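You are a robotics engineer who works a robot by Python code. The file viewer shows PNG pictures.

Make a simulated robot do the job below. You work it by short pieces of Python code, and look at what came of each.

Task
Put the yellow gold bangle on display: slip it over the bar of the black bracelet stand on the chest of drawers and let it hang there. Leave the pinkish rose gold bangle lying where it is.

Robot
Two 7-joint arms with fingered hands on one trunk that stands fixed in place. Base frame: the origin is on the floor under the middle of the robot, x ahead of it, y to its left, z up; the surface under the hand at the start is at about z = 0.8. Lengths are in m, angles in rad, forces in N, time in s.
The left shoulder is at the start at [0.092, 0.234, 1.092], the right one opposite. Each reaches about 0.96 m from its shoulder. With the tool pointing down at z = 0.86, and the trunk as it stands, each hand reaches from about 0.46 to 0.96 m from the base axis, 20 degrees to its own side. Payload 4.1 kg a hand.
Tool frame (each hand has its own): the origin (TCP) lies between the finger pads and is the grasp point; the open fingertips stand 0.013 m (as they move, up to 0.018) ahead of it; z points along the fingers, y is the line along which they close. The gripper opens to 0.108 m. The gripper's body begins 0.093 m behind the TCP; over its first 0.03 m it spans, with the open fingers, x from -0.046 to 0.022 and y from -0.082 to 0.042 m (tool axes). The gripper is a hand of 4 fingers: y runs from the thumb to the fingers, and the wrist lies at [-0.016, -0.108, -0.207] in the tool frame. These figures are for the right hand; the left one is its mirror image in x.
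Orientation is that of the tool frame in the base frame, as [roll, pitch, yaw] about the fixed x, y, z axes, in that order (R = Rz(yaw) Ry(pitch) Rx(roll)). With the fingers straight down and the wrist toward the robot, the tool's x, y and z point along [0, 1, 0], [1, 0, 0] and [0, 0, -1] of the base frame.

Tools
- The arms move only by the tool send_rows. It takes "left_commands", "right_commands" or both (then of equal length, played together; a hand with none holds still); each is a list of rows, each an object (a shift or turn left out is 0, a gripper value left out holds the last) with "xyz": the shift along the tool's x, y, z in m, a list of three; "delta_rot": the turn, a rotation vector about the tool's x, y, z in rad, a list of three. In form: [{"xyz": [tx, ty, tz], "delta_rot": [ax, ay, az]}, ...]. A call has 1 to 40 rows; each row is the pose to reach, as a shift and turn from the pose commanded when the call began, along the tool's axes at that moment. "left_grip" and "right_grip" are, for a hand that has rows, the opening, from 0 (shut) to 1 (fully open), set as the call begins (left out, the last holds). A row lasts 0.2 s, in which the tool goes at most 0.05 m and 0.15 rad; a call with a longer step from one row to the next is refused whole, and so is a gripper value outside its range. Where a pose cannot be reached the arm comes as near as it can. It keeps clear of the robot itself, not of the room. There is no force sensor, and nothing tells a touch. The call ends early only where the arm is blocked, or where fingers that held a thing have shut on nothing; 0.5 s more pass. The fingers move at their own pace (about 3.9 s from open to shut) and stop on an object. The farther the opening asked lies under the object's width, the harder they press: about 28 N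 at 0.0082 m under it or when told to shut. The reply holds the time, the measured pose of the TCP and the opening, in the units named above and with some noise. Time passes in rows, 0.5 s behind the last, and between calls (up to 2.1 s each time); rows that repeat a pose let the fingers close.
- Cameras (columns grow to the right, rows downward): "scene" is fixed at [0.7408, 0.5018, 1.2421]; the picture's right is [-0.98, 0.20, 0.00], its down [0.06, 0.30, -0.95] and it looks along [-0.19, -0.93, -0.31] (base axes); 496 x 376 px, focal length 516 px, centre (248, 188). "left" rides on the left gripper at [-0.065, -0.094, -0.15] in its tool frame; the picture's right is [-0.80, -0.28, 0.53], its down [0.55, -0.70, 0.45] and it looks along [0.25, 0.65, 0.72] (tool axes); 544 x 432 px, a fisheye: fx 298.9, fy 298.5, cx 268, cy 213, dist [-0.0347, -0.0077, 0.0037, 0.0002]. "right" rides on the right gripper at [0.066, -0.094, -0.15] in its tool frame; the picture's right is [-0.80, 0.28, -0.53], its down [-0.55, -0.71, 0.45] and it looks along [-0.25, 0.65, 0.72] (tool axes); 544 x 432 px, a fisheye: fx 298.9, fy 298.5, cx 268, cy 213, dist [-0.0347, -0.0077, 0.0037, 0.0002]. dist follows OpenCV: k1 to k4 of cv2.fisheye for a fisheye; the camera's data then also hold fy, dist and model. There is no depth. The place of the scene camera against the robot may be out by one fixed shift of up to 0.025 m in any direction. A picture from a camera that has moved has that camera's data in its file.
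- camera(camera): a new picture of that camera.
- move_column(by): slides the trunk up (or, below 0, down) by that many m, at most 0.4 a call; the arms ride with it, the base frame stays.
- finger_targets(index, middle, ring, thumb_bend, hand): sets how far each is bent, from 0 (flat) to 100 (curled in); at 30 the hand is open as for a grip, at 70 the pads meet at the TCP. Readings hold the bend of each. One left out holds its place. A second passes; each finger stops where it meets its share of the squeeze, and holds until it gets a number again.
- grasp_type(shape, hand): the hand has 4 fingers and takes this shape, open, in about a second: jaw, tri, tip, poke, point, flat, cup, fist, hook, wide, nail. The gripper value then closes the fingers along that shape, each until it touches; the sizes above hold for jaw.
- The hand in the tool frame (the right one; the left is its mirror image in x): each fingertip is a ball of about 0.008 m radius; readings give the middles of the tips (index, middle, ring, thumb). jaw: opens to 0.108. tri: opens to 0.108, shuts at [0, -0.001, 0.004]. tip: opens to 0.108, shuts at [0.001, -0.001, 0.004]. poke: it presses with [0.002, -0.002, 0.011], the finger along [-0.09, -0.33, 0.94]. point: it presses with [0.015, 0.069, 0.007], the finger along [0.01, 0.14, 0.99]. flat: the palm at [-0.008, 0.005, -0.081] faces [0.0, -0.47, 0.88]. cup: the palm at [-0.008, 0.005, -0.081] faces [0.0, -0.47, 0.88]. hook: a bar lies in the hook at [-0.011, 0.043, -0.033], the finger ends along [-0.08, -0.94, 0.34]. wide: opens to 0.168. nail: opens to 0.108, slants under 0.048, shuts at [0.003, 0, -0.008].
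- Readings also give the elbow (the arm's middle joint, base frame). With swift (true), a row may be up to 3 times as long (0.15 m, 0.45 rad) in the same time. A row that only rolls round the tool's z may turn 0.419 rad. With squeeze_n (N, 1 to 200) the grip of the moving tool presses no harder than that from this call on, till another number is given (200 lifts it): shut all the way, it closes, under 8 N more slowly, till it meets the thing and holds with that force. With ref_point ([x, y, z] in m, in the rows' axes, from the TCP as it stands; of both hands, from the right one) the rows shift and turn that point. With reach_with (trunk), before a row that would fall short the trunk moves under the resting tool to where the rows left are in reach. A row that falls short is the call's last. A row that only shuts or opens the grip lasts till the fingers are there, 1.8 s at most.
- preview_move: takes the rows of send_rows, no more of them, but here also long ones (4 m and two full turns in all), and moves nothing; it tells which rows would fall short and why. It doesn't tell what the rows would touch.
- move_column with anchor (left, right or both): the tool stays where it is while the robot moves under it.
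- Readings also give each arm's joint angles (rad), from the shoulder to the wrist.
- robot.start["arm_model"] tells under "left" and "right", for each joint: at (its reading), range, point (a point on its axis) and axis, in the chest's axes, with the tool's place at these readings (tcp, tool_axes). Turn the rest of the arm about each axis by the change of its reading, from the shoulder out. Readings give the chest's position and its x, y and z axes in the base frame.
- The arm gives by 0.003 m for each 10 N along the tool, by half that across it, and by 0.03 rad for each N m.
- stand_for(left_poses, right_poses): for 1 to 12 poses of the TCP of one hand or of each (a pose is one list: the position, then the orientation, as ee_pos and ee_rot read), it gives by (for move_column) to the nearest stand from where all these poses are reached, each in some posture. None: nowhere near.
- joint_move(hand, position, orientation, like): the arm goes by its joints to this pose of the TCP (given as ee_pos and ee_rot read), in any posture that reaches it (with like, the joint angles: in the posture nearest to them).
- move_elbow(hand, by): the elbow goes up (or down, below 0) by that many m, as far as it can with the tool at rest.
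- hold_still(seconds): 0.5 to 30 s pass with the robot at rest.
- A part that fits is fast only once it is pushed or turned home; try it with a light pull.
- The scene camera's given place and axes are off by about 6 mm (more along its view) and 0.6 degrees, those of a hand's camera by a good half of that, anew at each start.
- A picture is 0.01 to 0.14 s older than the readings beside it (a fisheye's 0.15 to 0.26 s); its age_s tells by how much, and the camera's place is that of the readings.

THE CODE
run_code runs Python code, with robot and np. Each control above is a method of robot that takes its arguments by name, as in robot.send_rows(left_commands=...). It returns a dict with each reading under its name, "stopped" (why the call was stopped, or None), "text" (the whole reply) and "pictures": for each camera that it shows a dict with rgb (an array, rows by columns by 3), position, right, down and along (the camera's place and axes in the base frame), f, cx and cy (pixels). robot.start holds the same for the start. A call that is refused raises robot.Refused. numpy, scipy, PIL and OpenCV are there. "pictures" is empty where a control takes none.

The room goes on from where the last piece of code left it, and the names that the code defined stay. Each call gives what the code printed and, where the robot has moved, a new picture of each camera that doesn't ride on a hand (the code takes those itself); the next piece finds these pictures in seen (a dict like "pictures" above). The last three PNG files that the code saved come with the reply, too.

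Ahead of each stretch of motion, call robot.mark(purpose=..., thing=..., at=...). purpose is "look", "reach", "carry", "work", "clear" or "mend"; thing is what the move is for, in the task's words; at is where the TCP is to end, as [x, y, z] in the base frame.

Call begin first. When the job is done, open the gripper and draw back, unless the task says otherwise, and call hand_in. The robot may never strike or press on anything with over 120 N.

Request:
begin()

```text
The code runs in /workdir/runs/start0.
time: 0.0
left_ee_pos: [0.5709, 0.0738, 1.0908]
left_ee_rot: [-3.139, -0.003, 1.571]
left_finger_gap: 0.1078
left_shape: jaw
left_bend: [30.0, 30.0, 30.0, 30.0]
left_fingertips: [[-0.0093, 0.0609, 0.0042], [0.0096, 0.062, 0.004], [0.0275, 0.0622, -0.0002], [0.0065, -0.0612, 0.0022]]
left_joint angles: [1.459, 0.773, -0.726, 2.192, 1.222, -2.016, 1.492]
left_elbow: [0.4406, 0.3863, 1.1209]
right_ee_pos: [0.587, -0.3639, 1.0623]
right_ee_rot: [-3.141, -0.001, 1.57]
right_finger_gap: 0.1078
right_shape: jaw
right_bend: [30.0, 30.0, 30.0, 30.0]
right_fingertips: [[0.0088, 0.0612, 0.0038], [-0.0094, 0.0615, 0.0042], [-0.0279, 0.0623, -0.0002], [-0.0069, -0.0605, 0.0022]]
right_joint angles: [0.96, 1.419, -0.41, 2.168, 1.339, -1.581, 0.92]
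right_elbow: [0.2492, -0.585, 1.1074]
trunk travel left (down, up): [-0.58, 0.36]
chest position: [0.0042, -0.0014, 1.0734]
chest axes: [[1.0, -0.0004, -0.0039], [0.0004, 1.0, 0.0012], [0.0039, -0.0012, 1.0]]
at 0 s; pictures: scene
```

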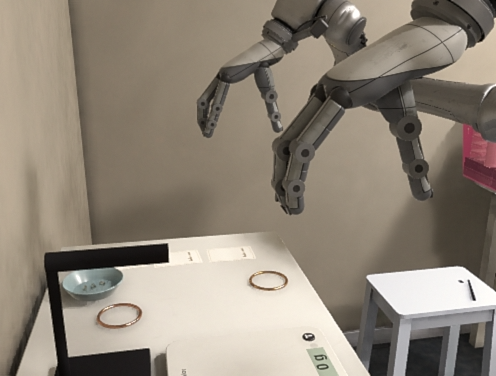

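```python
from PIL import Image
import cv2
print(robot.start.keys())
print(robot.start['arm_model'])
def snap(cam, name=None, scale=2):
    r=robot.camera(camera=cam)
    p=r['pictures'][cam]
    im=Image.fromarray(p['rgb'].astype(np.uint8))
    im=im.resize((im.width*scale,im.height*scale),Image.BICUBIC)
    im.save((name or cam)+'.png')
    return p
S0=snap('scene',scale=3);L0=snap('left');R0=snap('right')
for p in (S0,L0,R0): print({k:v for k,v in p.items() if k!='rgb'})
```

```text
dict_keys(['stopped', 'text', 'time', 'left_ee_pos', 'left_ee_rot', 'left_finger_gap', 'left_shape', 'left_bend', 'left_fingertips', 'left_joint angles', 'left_elbow', 'right_ee_pos', 'right_ee_rot', 'right_finger_gap', 'right_shape', 'right_bend', 'right_fingertips', 'right_joint angles', 'right_elbow', 'trunk travel left (down, up)', 'chest position', 'chest axes', 'pictures', 'arm_model'])
{'left': {'at': [1.45979, 0.77353, -0.72536, 2.19266, 1.22121, -2.01568, 1.49173], 'range': [[-1.15192, 2.96706], [-0.40143, 2.56563], [-2.56563, 2.56563], [0.03491, 2.51327], [-2.86234, 2.86234], [-2.00713, 2.00713], [-3.00197, 3.00197]], 'point': [[0.0658, 0.1669, 0.0004], [0.0873, 0.2348, 0.0189], [0.1889, 0.2882, 0.0239], [0.4379, 0.3884, 0.0515], [0.446, 0.2911, 0.1027], [0.4515, 0.0944, 0.2289], [0.4849, 0.0943, 0.1852]], 'axis': [[0.0012, -0.9557, -0.2944], [0.107, -0.2926, 0.9502], [-0.8844, -0.4648, -0.0435], [0.269, -0.4312, -0.8612], [0.2051, 0.8993, -0.3862], [-0.792, -0.0794, -0.6054], [-0.6074, 0.0012, 0.7944]], 'slides': [False, False, False, False, False, False, False], 'tcp': [0.5612, 0.0779, 0.0227], 'tool_axes': [[0.0004, 1.0, -0.0012], [1.0, -0.0004, 0.007], [0.007, -0.0012, -1.0]]}, 'right': {'at': [0.95923, 1.41878, -0.40963, 2.16752, 1.33902, -1.58057, 0.91979], 'range': [[-1.15192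, 2.96706], [-0.40143, 2.56563], [-2.56563, 2.56563], [0.03491, 2.51327], [-2.86234, 2.86234], [-2.00713, 2.00713], [-3.00197, 3.00197]], 'point': [[0.0658, -0.1644, 0.0008], [0.0835, -0.2353, 0.0098], [0.1246, -0.3425, 0.0131], [0.2462, -0.5823, 0.0356], [0.3203, -0.5168, 0.0843], [0.4683, -0.3776, 0.2], [0.5017, -0.3777, 0.1563]], 'axis': [[-0.0012, -0.955, 0.2966], [-0.5711, -0.2429, -0.7842], [0.3576, -0.9334, 0.0287], [-0.4504, -0.1454, 0.8809], [0.4758, 0.7958, 0.3746], [0.6318, -0.6056, 0.4839], [0.6072, -0.0014, -0.7946]], 'slides': [False, False, False, False, False, False, False], 'tcp': [0.578, -0.3618, -0.0063], 'tool_axes': [[0.0004, 1.0, -0.0014], [1.0, -0.0004, 0.0067], [0.0067, -0.0014, -1.0]]}}
{'position': array([0.7408, 0.5018, 1.2421]), 'right': array([-0.9795,  0.2014,  0.    ]), 'down': array([ 0.0623,  0.303 , -0.951 ]), 'along': array([-0.1915, -0.9315, -0.3093]), 'f': 516.5, 'cx': 248.0, 'cy': 188.0, 'age_s': 0.042}
{'position': array([0.4763, 0.009 , 1.2418]), 'right': array([-0.2855, -0.7961, -0.5337]), 'down': array([-0.7047,  0.5517, -0.446 ]), 'along': array([ 0.6495,  0.2488, -0.7185]), 'f': 298.9, 'cx': 268.0, 'cy': 213.0, 'fy': 298.5, 'dist': array([-0.0347, -0.0077,  0.0037,  0.0002]), 'model': 'fisheye', 'age_s': 0.209}
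{'position': array([ 0.4935, -0.299 ,  1.212 ]), 'right': array([ 0.283 , -0.7982,  0.5317]), 'down': array([-0.7069, -0.5483, -0.4469]), 'along': array([ 0.6483, -0.2494, -0.7194]), 'f': 298.9, 'cx': 268.0, 'cy': 213.0, 'fy': 298.5, 'dist': array([-0.0347, -0.0077,  0.0037,  0.0002]), 'model': 'fisheye', 'age_s': 0.183}
at 0 s; pictures: scene.png, left.png, right.png
```

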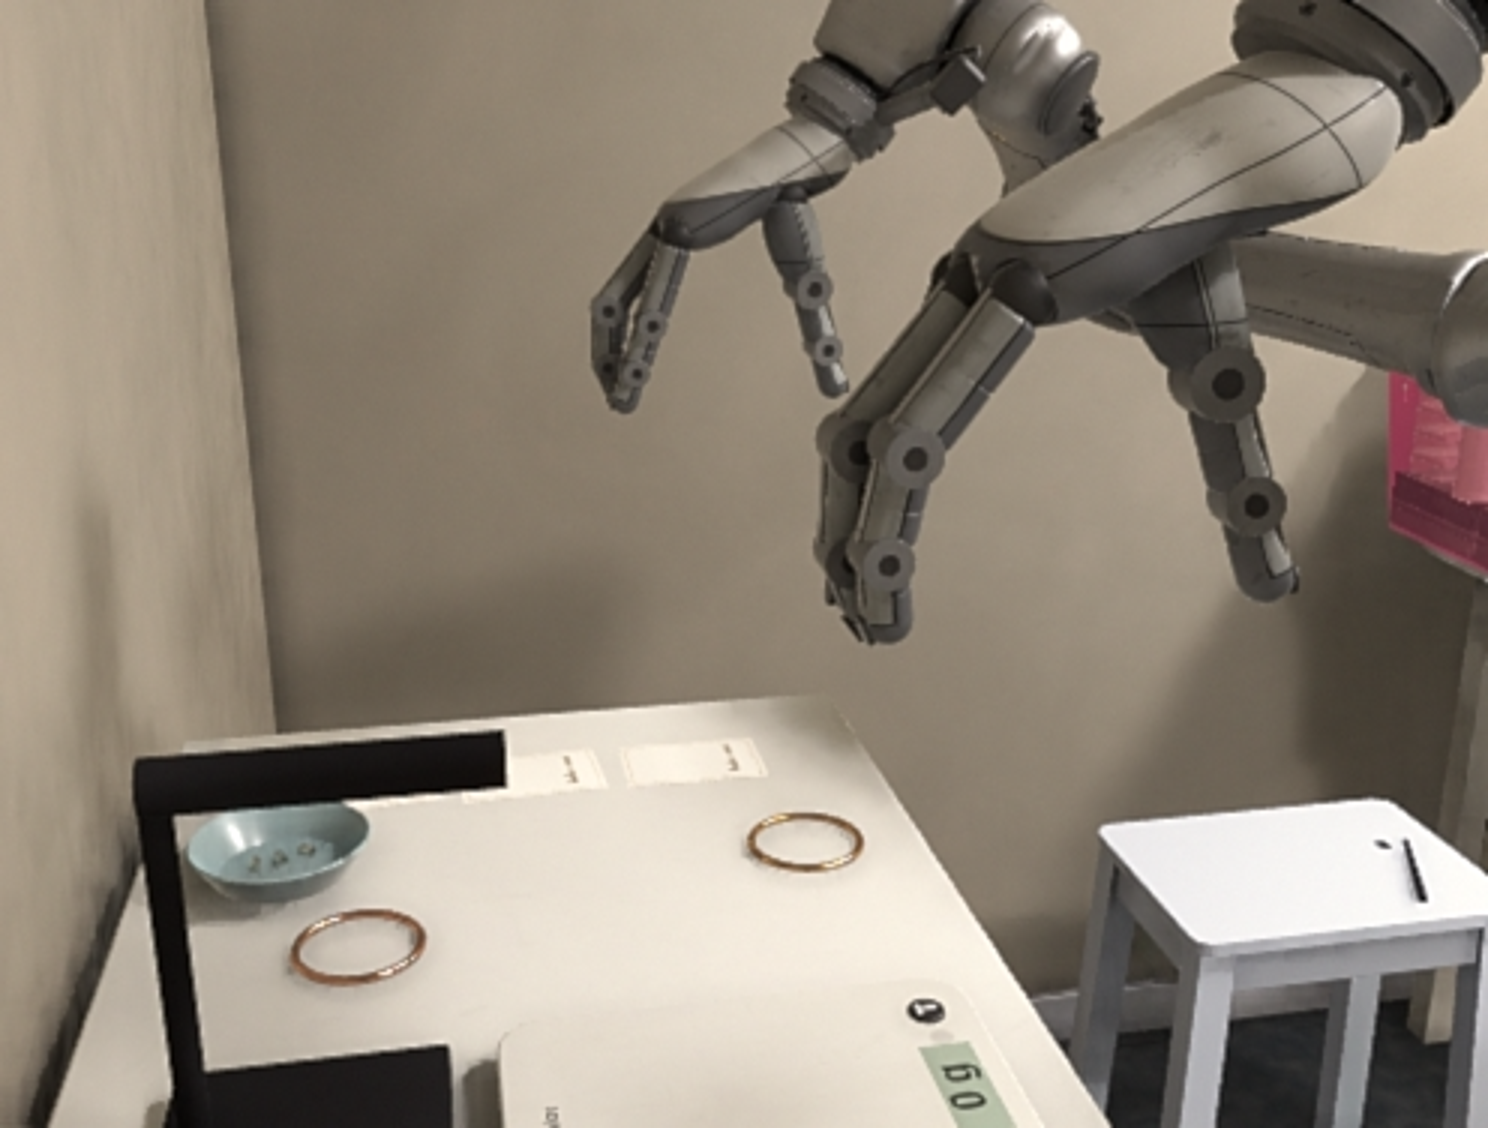

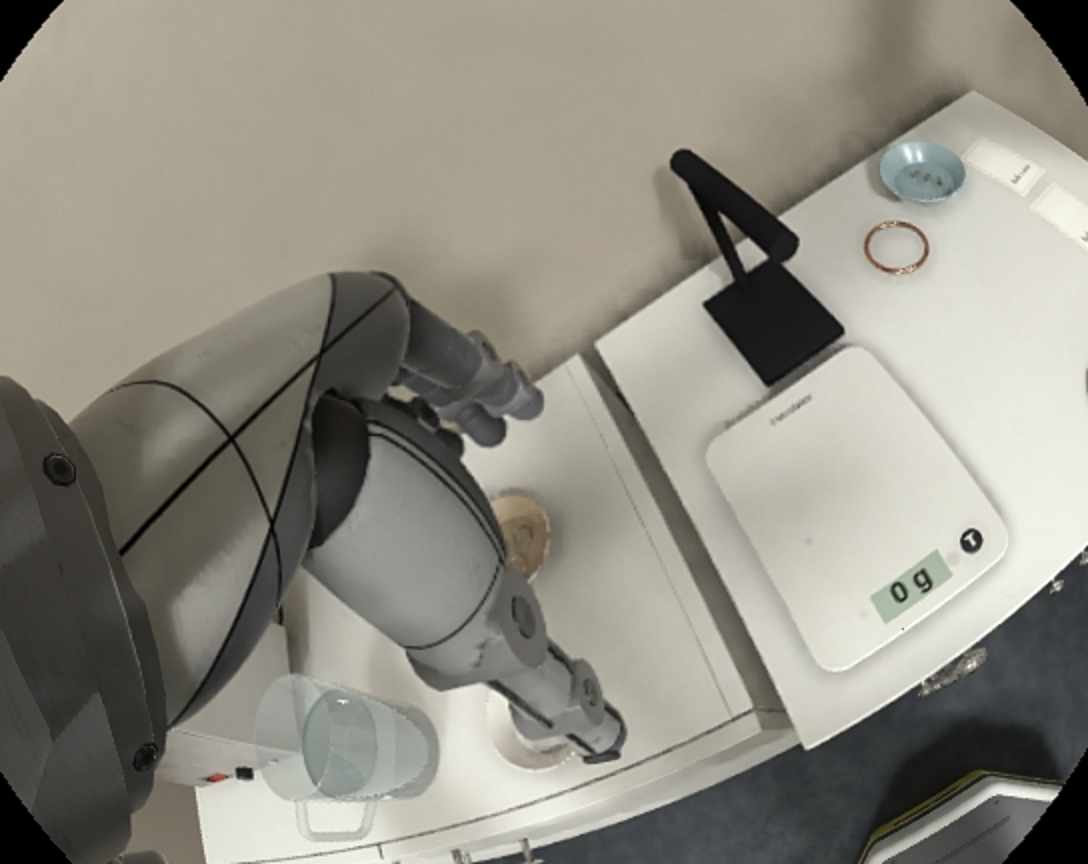

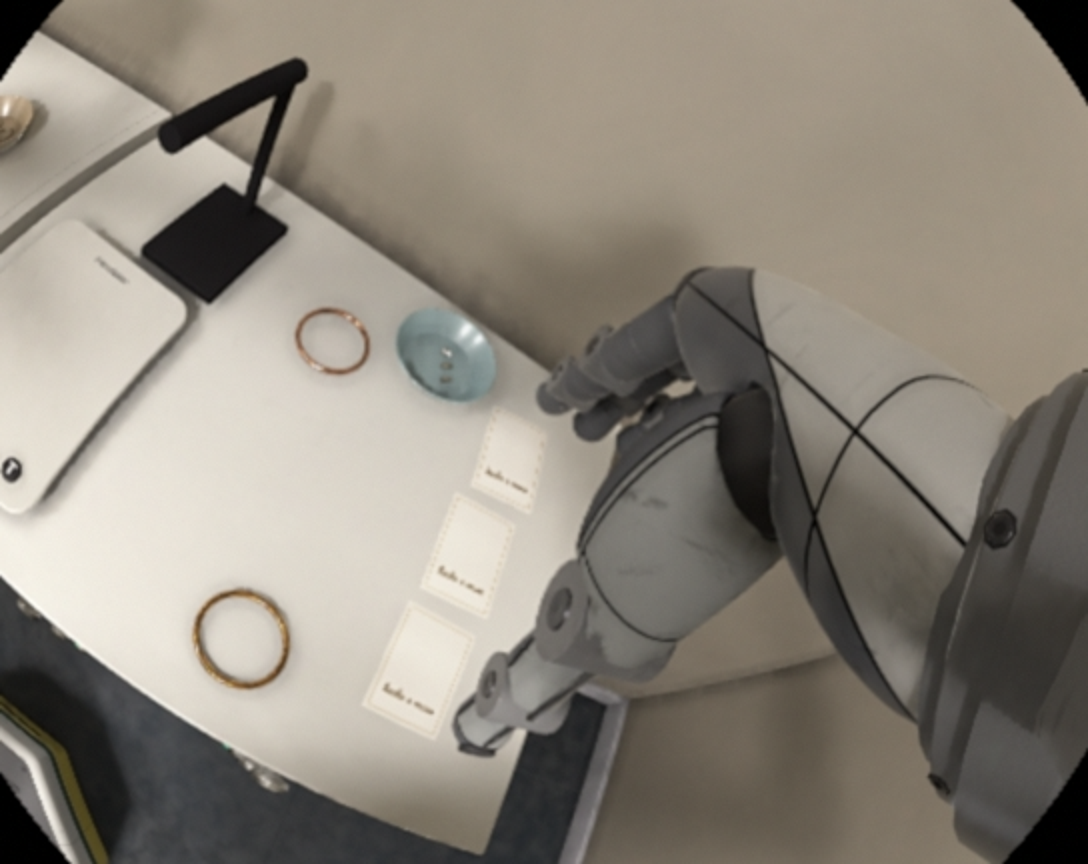

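```python
def ray(p,u,v):
    if p.get('model')=='fisheye':
        K=np.array([[p['f'],0,p['cx']],[0,p['fy'],p['cy']],[0,0,1.]])
        xd=(u-p['cx'])/p['f']; yd=(v-p['cy'])/p['fy']; td=np.hypot(xd,yd); k=p['dist']; t=td
        for _ in range(20): t=td/(1+k[0]*t**2+k[1]*t**4+k[2]*t**6+k[3]*t**8)
        d=np.array([np.sin(t)*xd/td,np.sin(t)*yd/td,np.cos(t)])
    else:
        d=np.array([(u-p['cx'])/p['f'],(v-p['cy'])/p['f'],1.])
    w=d[0]*p['right']+d[1]*p['down']+d[2]*p['along']
    return np.array(p['position']),w/np.linalg.norm(w)
def proj(p,X):
    X=np.atleast_2d(X)-p['position']
    x=X@p['right'];y=X@p['down'];z=X@p['along']
    if p.get('model')=='fisheye':
        r=np.hypot(x,y);t=np.arctan2(r,z);k=p['dist']
        td=t*(1+k[0]*t**2+k[1]*t**4+k[2]*t**6+k[3]*t**8)
        return np.c_[p['cx']+p['f']*td*x/r,p['cy']+p['fy']*td*y/r]
    return np.c_[p['cx']+p['f']*x/z,p['cy']+p['f']*y/z]
def onz(p,u,v,z):
    o,d=ray(p,u,v);return o+d*(z-o[2])/d[2]
def tri(obs):
    A=np.zeros((3,3));b=np.zeros(3);rs=[ray(*o) for o in obs]
    for o,d in rs:
        M=np.eye(3)-np.outer(d,d);A+=M;b+=M@o
    X=np.linalg.solve(A,b)
    return X,[round(float(np.linalg.norm(np.cross(X-o,d))),4) for o,d in rs]
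def crop(p,box,name,s=8,pts=None):
    x0,y0,x1,y1=box
    im=Image.fromarray(p['rgb'].astype(np.uint8)).crop(box).resize(((x1-x0)*s,(y1-y0)*s),Image.BICUBIC)
    a=np.array(im).copy()
    for x in range((x0//10+1)*10,x1,10):
        cv2.line(a,(int((x-x0+.5)*s),0),(int((x-x0+.5)*s),8),(255,0,0),1);cv2.putText(a,str(x),(int((x-x0)*s)-10,20),0,0.4,(255,0,0),1)
    for y in range((y0//10+1)*10,y1,10):
        cv2.line(a,(0,int((y-y0+.5)*s)),(8,int((y-y0+.5)*s)),(255,0,0),1);cv2.putText(a,str(y),(10,int((y-y0+.5)*s)+4),0,0.4,(255,0,0),1)
    if pts is not None:
        for u,v in pts: cv2.circle(a,(int((u-x0+.5)*s),int((v-y0+.5)*s)),2,(0,255,0),-1)
    Image.fromarray(a).save(name+'.png')
crop(R0,(60,15,200,195),'a',6);crop(L0,(320,60,490,200),'b',6);crop(S0,(30,230,300,376),'c',5)
```

```text
at 0 s; pictures: a.png, b.png, c.png
```

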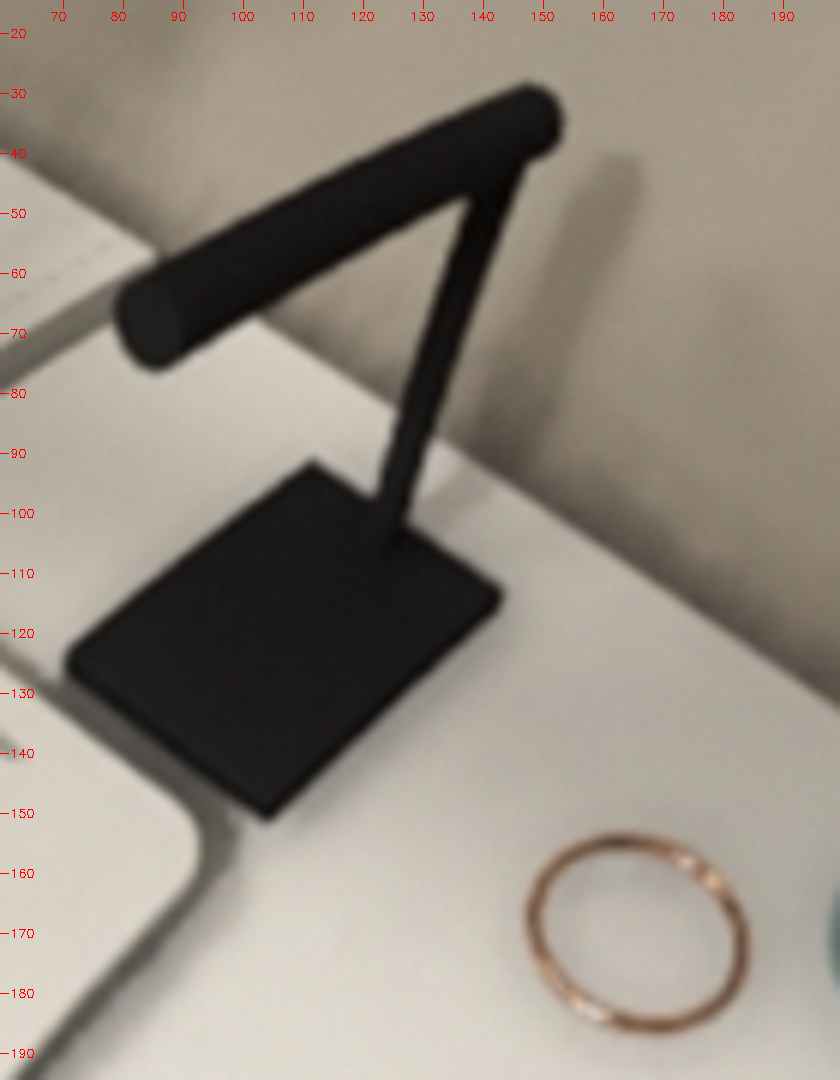

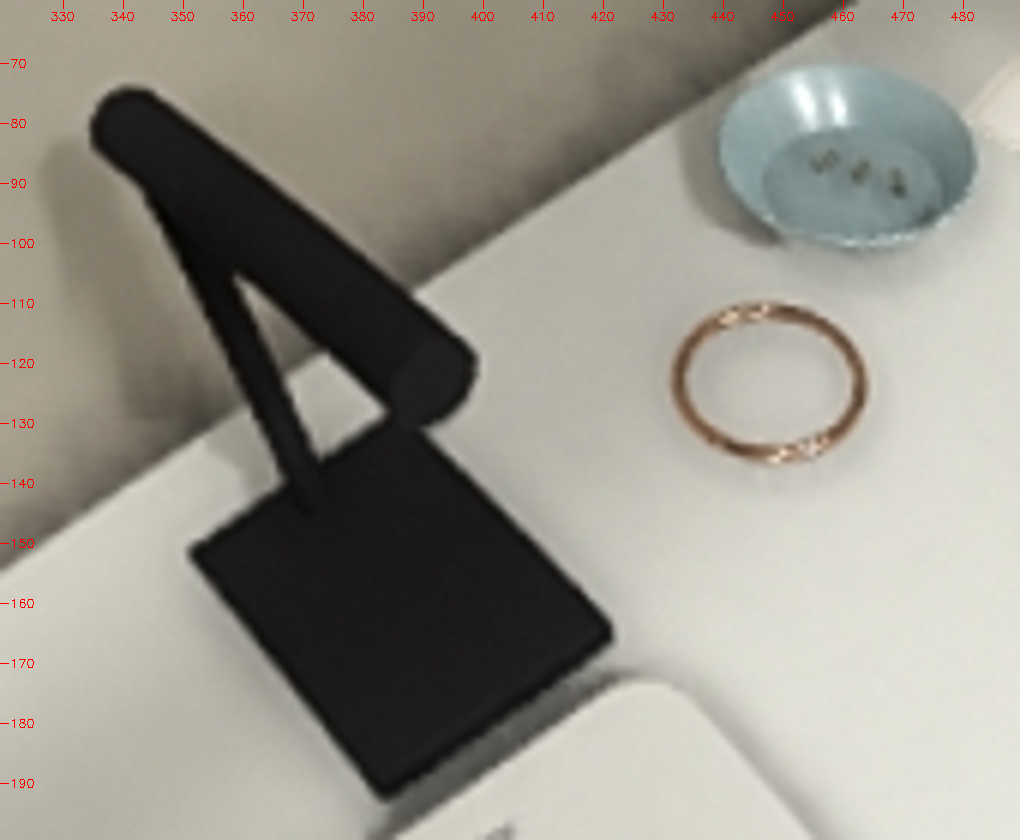

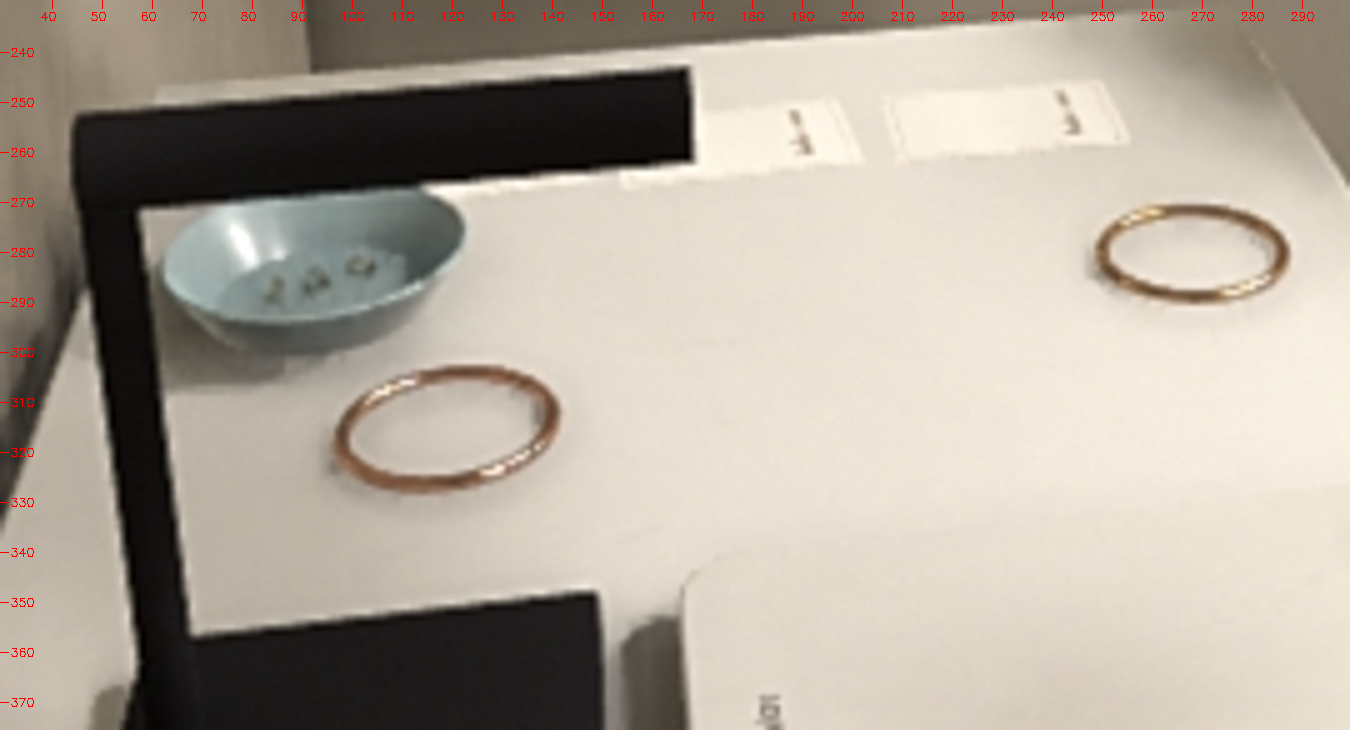

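```python
np.set_printoptions(precision=4,suppress=True)
F={'tip':[(R0,84.3,69),(L0,391.7,123.5),(S0,168,252.5)],
'back':[(R0,148.5,34.5),(L0,340.5,80.3),(S0,45.5,262)],
'rose':[(R0,165.8,170),(L0,447.8,123.2),(S0,119,315.3)],
'baseFR':[(R0,103.8,149.5),(L0,421.5,163.5),(S0,149,348)],
'baseFL':[(R0,70.5,123.5),(L0,383.7,191)],
'baseBL':[(R0,111.5,91),(L0,351,151)],
'dish':[(R0,223,183.5),(L0,463,88),(S0,92.5,286)],
'T':[(R0,5.5,234.5),(L0,485.5,270),(S0,308.3,336.5)],
'gold':[(R0,120.3,319),(S0,268,280.3)]}
for k,o in F.items():
    print(k,tri(o), tri(o[:2]))
crop(R0,(85,285,155,355),'a',12);crop(S0,(240,260,300,300),'b',14)
```

```text
tip (array([ 0.726 , -0.0917,  0.9714]), [0.0069, 0.0009, 0.0067]) (array([ 0.7315, -0.0921,  0.9702]), [0.0032, 0.0032])
back (array([ 0.8672, -0.0926,  0.9711]), [0.0057, 0.0021, 0.0038]) (array([ 0.8715, -0.0925,  0.9703]), [0.0037, 0.0037])
rose (array([ 0.8016, -0.2389,  0.803 ]), [0.0073, 0.0009, 0.0065]) (array([ 0.8053, -0.2402,  0.8032]), [0.004, 0.004])
baseFR (array([ 0.7579, -0.1332,  0.8102]), [0.007, 0.0014, 0.0075]) (array([ 0.7606, -0.1346,  0.8124]), [0.0033, 0.0033])
baseFL (array([ 0.7617, -0.0494,  0.8117]), [0.0047, 0.0047]) (array([ 0.7617, -0.0494,  0.8117]), [0.0047, 0.0047])
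baseBL (array([ 0.8804, -0.0484,  0.8115]), [0.0039, 0.0039]) (array([ 0.8804, -0.0484,  0.8115]), [0.0039, 0.0039])
dish (array([ 0.8477, -0.3361,  0.807 ]), [0.0061, 0.001, 0.0052]) (array([ 0.8518, -0.3378,  0.8062]), [0.0035, 0.0035])
T (array([ 0.5413, -0.1027,  0.8181]), [0.0096, 0.0037, 0.012]) (array([ 0.5465, -0.1057,  0.8207]), [0.004, 0.004])
gold (array([ 0.5491, -0.3014,  0.8026]), [0.0098, 0.0098]) (array([ 0.5491, -0.3014,  0.8026]), [0.0098, 0.0098])
at 0 s; pictures: a.png, b.png
```

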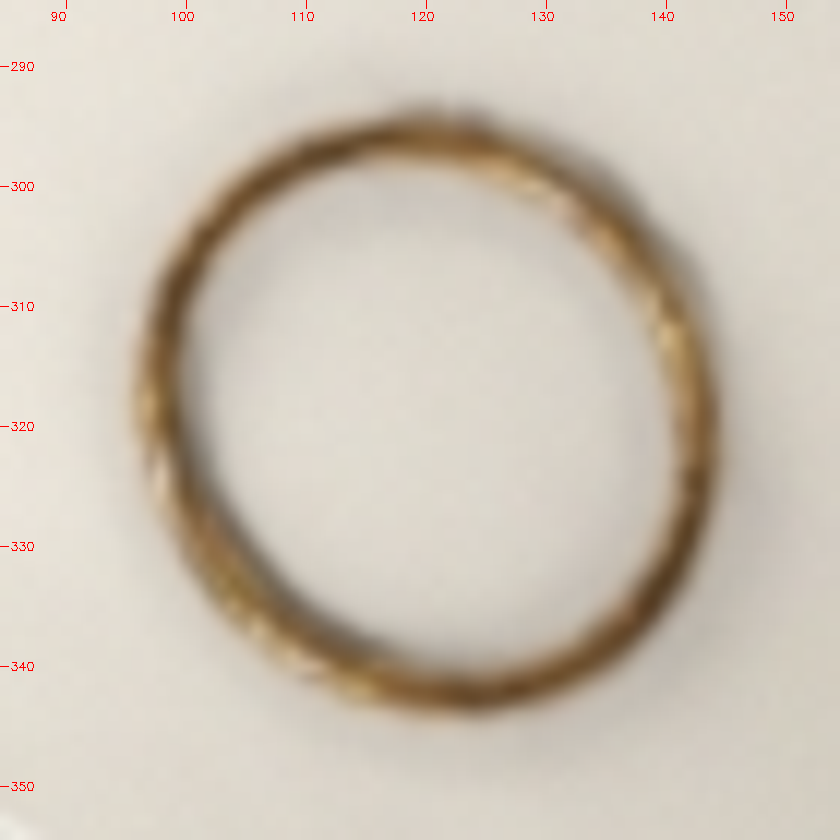

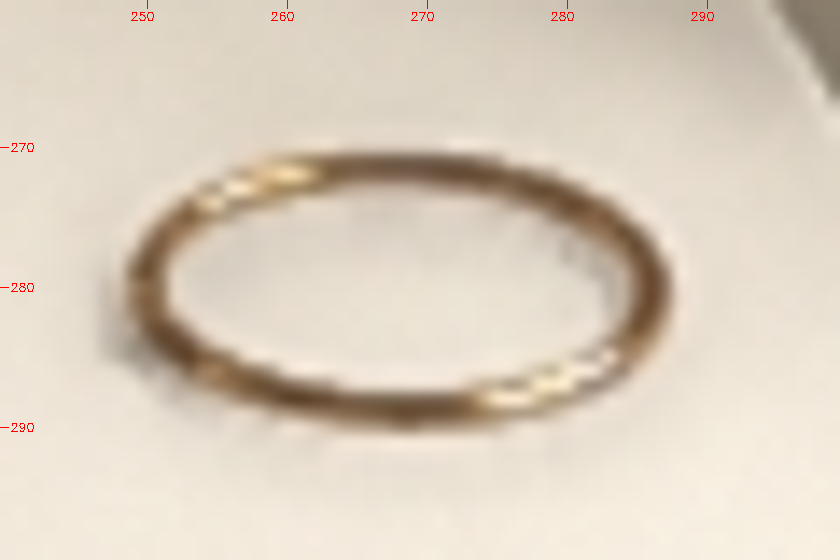

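```python
from scipy.optimize import least_squares
from scipy.spatial.transform import Rotation as Rot
def px(x,y,box,s): return (x/s+box[0]-.5,y/s+box[1]-.5)
pts=[px(x,y,(85,285),12) for x,y in [(410,137),(320,157),(250,197),(185,275),(158,380),(175,500),(240,595),(330,668),(470,695),(580,662),(660,582),(697,460),(680,330),(610,228),(510,163)]]
P=np.array([onz(R0,u,v,0.803) for u,v in pts])
f=least_squares(lambda q:np.hypot(P[:,0]-q[0],P[:,1]-q[1])-q[2],[.55,-.3,.03]);print(f.x,f.fun)
print(np.linalg.norm(onz(R0,*px(470,675,(85,285),12),.803)-onz(R0,*px(470,717,(85,285),12),.803)))
crop(S0,(260,140,330,225),'a',10);crop(S0,(385,130,450,210),'b',10);crop(L0,(215,150,325,390),'c',4)
```

```text
[ 0.5582 -0.3047  0.0318] [ 0.0004 -0.0004 -0.0005 -0.0001  0.      0.0005 -0.0001  0.0003 -0.0001
 -0.0001 -0.0003 -0.0003  0.0004  0.0003 -0.    ]
0.004806835097330149
at 0 s; pictures: a.png, b.png, c.png
```

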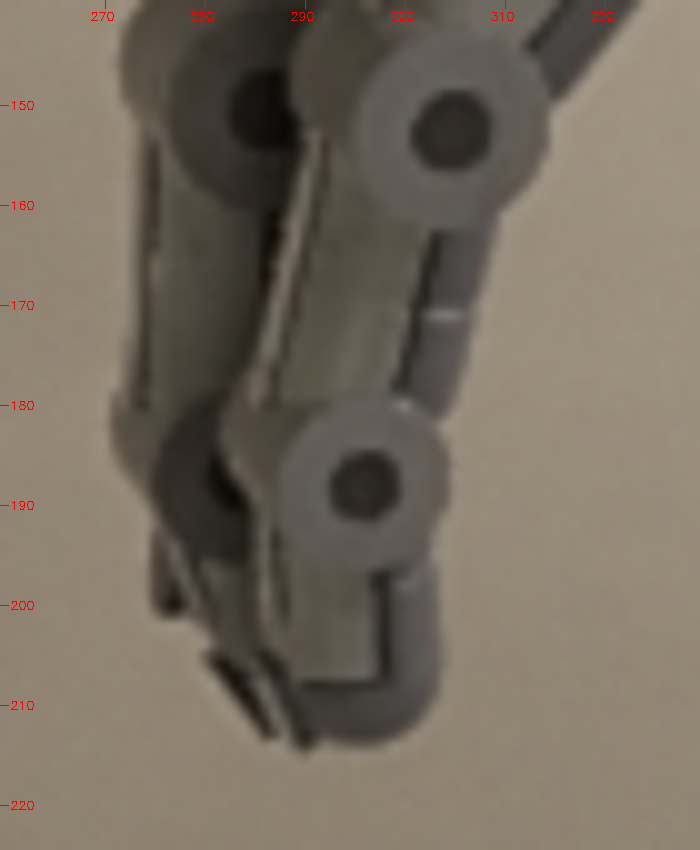

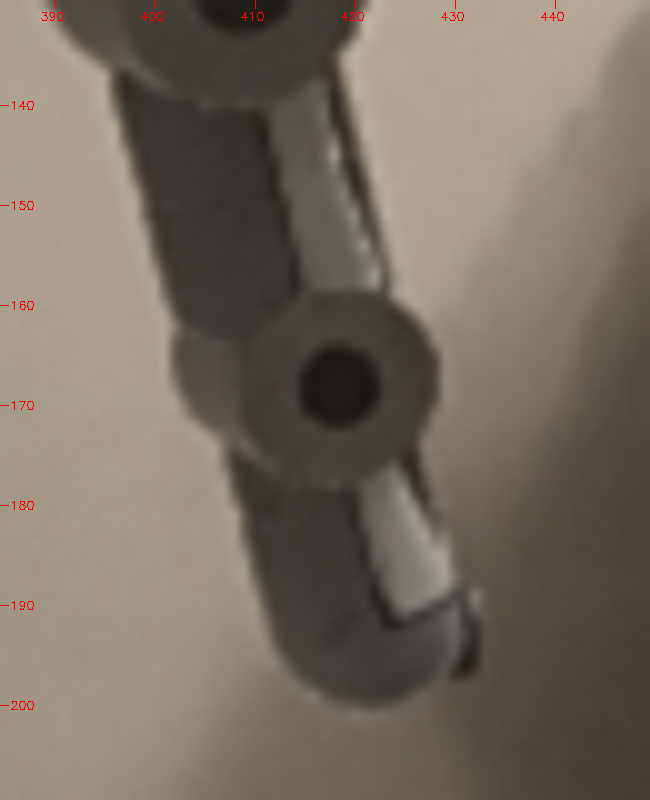

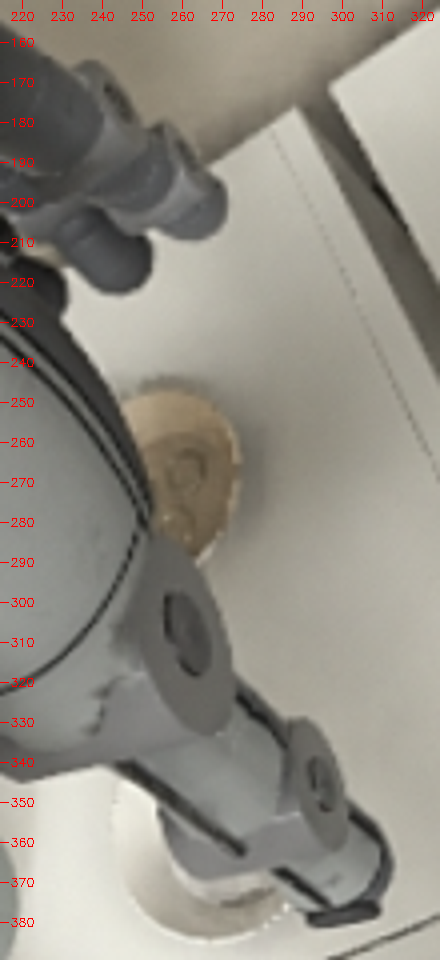

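```python
from scipy.spatial.transform import Slerp
def state(n=8):
    rs=[robot.camera(camera='right') for _ in range(n)]
    p=np.array([r['right_ee_pos'] for r in rs]);R=Rot.from_euler('xyz',[r['right_ee_rot'] for r in rs]).mean()
    return p.mean(0),R,p.std(0),np.mean([r['right_fingertips'] for r in rs],0),rs
r=robot.camera(camera='right');print(r.keys());print(r['text'])
Rd=Rot.from_matrix(np.array([[0,1,0],[1,0,0],[0,0,-1.]]).T)
cmd={'p':np.array(robot.start['right_ee_pos']),'R':Rot.from_euler('xyz',robot.start['right_ee_rot'])}
def rows_for(poses):
    return [{'xyz':cmd['R'].inv().apply(np.array(p)-cmd['p']).tolist(),'delta_rot':(cmd['R'].inv()*R).as_rotvec().tolist()} for p,R in poses]
def line(p1,R1,n,p0=None,R0=None,ease=True):
    p0=cmd['p'] if p0 is None else np.array(p0);R0=cmd['R'] if R0 is None else R0
    sl=Slerp([0,1],Rot.concatenate([R0,R1]));out=[]
    for i in range(1,n+1):
        t=i/n
        if ease:t=t*t*(3-2*t)
        out.append((p0+(np.array(p1)-p0)*t,sl(t)))
    return out
def go(poses,**kw):
    r=robot.send_rows(right_commands=rows_for(poses),**kw)
    cmd['p'],cmd['R']=np.array(poses[-1][0]),poses[-1][1]
    print('stopped',r['stopped'],'cmd',cmd['p'],{k:r[k] for k in r if k.startswith('right') or k in('time','chest position')})
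    return r
pv=robot.preview_move(right_commands=rows_for([([.59,-.308,.85],Rd),([.59,-.308,.80],Rd),([.58,-.308,.9],Rd),([.68,-.095,1.0],Rd),([.80,-.095,1.0],Rd),([.80,-.095,1.08],Rd)]))
print(pv['text'])
```

```text
dict_keys(['stopped', 'text', 'taken', 'pictures'])
taken
every row is in reach
right fingertips at the last pose, as now bent (base frame): [[0.859, -0.085, 1.076], [0.86, -0.104, 1.076], [0.86, -0.122, 1.08], [0.737, -0.101, 1.078]]
at 0 s; pictures: scene
```

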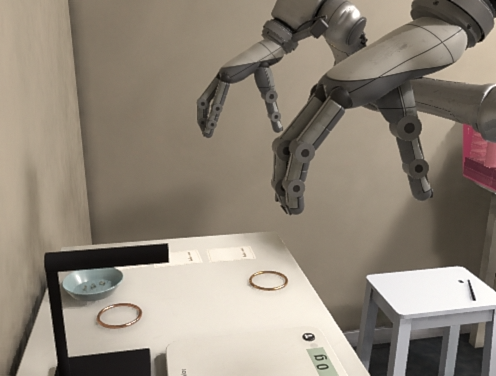

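```python
robot.mark(purpose='reach',thing='yellow gold bangle',at=[0.589,-0.308,0.803])
r=robot.grasp_type(shape='nail',hand='right');print(r['text'])
r=go(line([.589,-.308,.85],Rd,15),right_grip=0.19)
R1=snap('right');S1=snap('scene');L1=snap('left')
```

```text
time: 0.9
left_ee_pos: [0.5712, 0.0741, 1.0911]
left_ee_rot: [-3.139, -0.003, 1.571]
left_finger_gap: 0.1078
left_shape: jaw
left_bend: [30.0, 30.0, 30.0, 30.0]
left_fingertips: [[-0.0093, 0.0609, 0.0042], [0.0096, 0.062, 0.004], [0.0275, 0.0622, -0.0002], [0.0065, -0.0612, 0.0022]]
left_joint angles: [1.461, 0.773, -0.726, 2.19, 1.222, -2.016, 1.491]
left_elbow: [0.4421, 0.3848, 1.1238]
right_ee_pos: [0.5875, -0.3635, 1.0621]
right_ee_rot: [-3.141, -0.001, 1.57]
right_finger_gap: 0.1001
right_shape: nail
right_bend: [31.0, 90.0, 93.0, 31.0]
right_fingertips: [[0.0007, 0.0609, 0.0027], [-0.0097, -0.004, -0.0456], [-0.0263, -0.008, -0.0564], [-0.0069, -0.0605, 0.0022]]
right_joint angles: [0.96, 1.417, -0.41, 2.166, 1.339, -1.581, 0.92]
right_elbow: [0.25, -0.5839, 1.1066]
trunk travel left (down, up): [-0.58, 0.36]
chest position: [0.0042, -0.0014, 1.0734]
chest axes: [[1.0, 0.0, -0.0039], [0.0, 1.0, 0.0012], [0.0039, -0.0011, 1.0]]
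stopped None cmd [ 0.589 -0.308  0.85 ] {'time': 5.3, 'right_ee_pos': [0.5879, -0.3069, 0.8499], 'right_ee_rot': [-3.141, -0.001, 1.569], 'right_finger_gap': 0.0186, 'right_shape': 'nail', 'right_bend': [71.0, 93.0, 95.0, 28.0], 'right_fingertips': [[0.0023, 0.0186, -0.0075], [-0.0103, -0.0039, -0.0508], [-0.027, -0.008, -0.0586], [-0.0004, -0.0182, -0.0083]], 'right_joint angles': [0.632, 1.204, -0.644, 2.29, 0.796, -1.41, 1.1], 'right_elbow': [0.2517, -0.5699, 0.9862], "right joints allow a turn about the tool's z of": [1.745, -4.014], 'chest position': [0.0042, -0.0013, 1.0734]}
at 5 s; pictures: scene, right.png, scene.png, left.png
```

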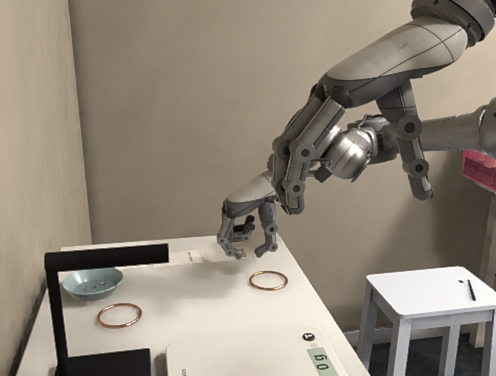

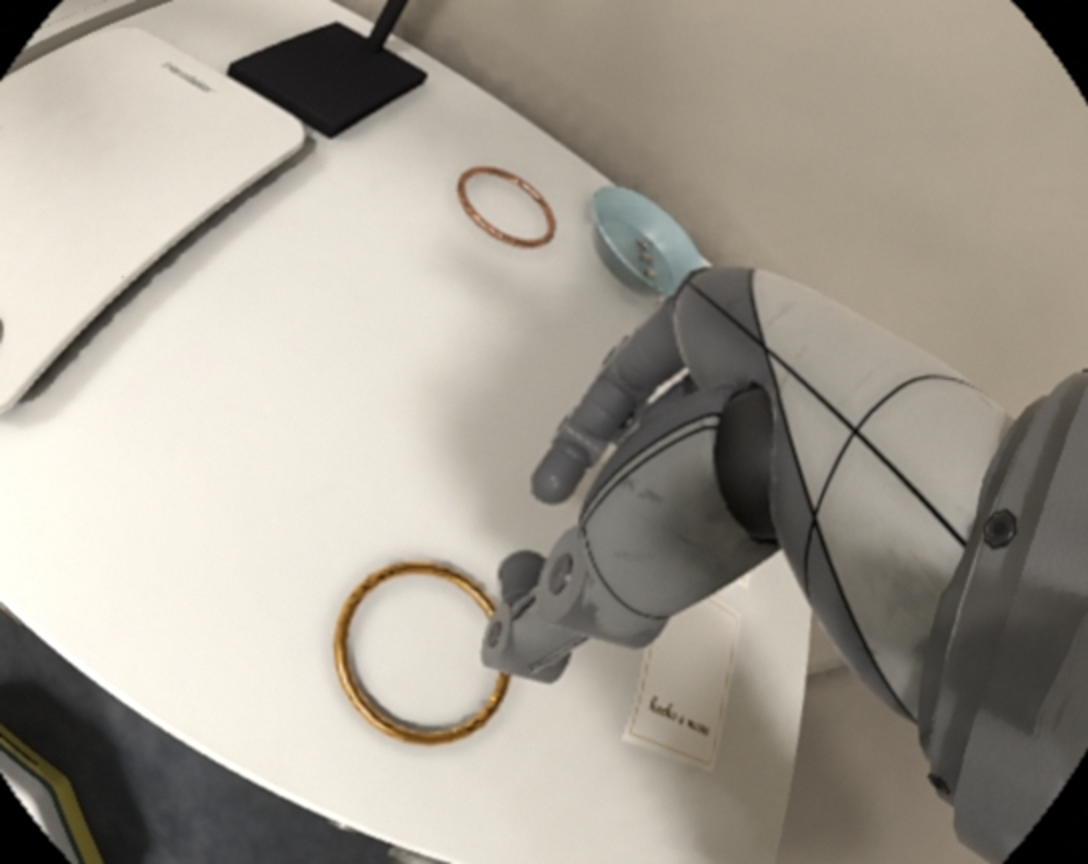

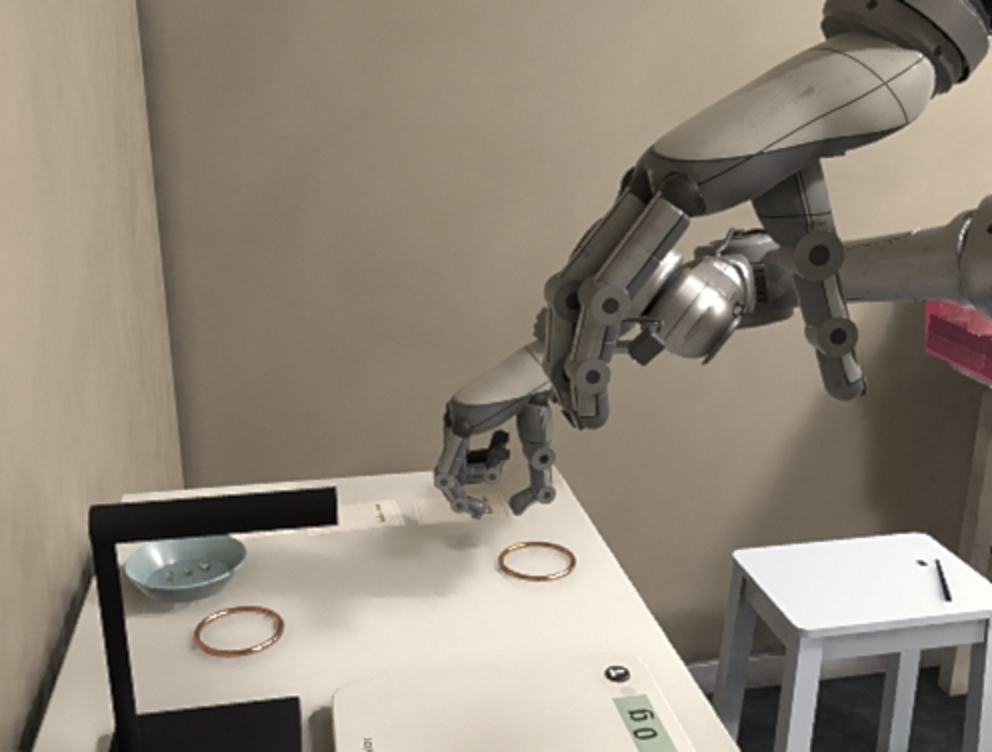

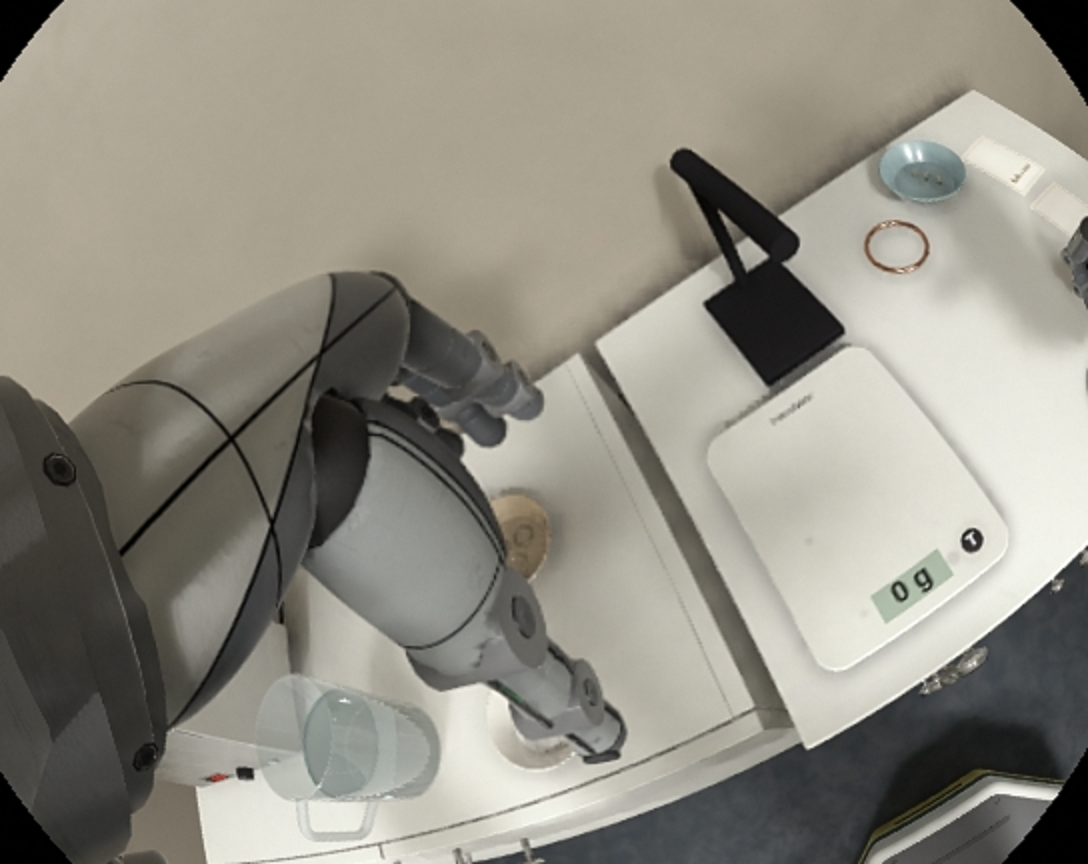

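```python
def goldpix(p,box,thr=0.33):
    a=p['rgb'].astype(float);x0,y0,x1,y1=box
    s=(a[...,0]-a[...,2])/(a[...,0]+10)
    m=np.zeros(s.shape,bool);m[y0:y1,x0:x1]=s[y0:y1,x0:x1]>thr
    v,u=np.nonzero(m);return np.c_[u,v]
g0=goldpix(R0,(90,290,150,350));g1=goldpix(R1,(160,275,262,378))
D0=np.array([ray(R0,*q)[1] for q in g0]);D1=np.array([ray(R1,*q)[1] for q in g1])
def res(q):
    out=[]
    for p,D in((R0,D0),(R1,D1)):
        X=p['position']+D*((q[2]-p['position'][2])/D[:,2])[:,None]
        out.append(np.hypot(X[:,0]-q[0],X[:,1]-q[1])-q[3])
    return np.concatenate(out)
f=least_squares(res,[.558,-.305,.803,.032]);print(f.x,len(g0),len(g1),np.percentile(f.fun[len(g0):],[2,98]))
def tips(r):
    return np.array(r['right_ee_pos'])+Rot.from_euler('xyz',r['right_ee_rot']).apply(r['right_fingertips'])
T=tips(r);print(T)
th=np.linspace(0,2*np.pi,40);C=np.c_[f.x[0]+f.x[3]*np.cos(th),f.x[1]+f.x[3]*np.sin(th),0*th+f.x[2]]
crop(R1,(160,215,320,380),'a',6,np.r_[proj(R1,T[[0,3]]),proj(R1,C)])
crop(S1,(205,190,305,300),'b',9,np.r_[proj(S1,T[[0,3]]),proj(S1,C)])
print(tri([(R0,165.8,170),(R1,253,103)]),tri([(R0,103.8,151.3),(R1,165.5,68)]))
```

```text
[ 0.558  -0.3054  0.7932  0.0332] 369 1459 [-0.0025  0.0029]
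[[ 0.6065 -0.3046  0.8574]
 [ 0.584  -0.3172  0.9007]
 [ 0.5799 -0.3339  0.9085]
 [ 0.5697 -0.3073  0.8582]]
(array([ 0.814 , -0.2389,  0.7987]), [0.0005, 0.0005]) (array([ 0.7694, -0.1307,  0.801 ]), [0.001, 0.001])
at 5 s; pictures: a.png, b.png
```

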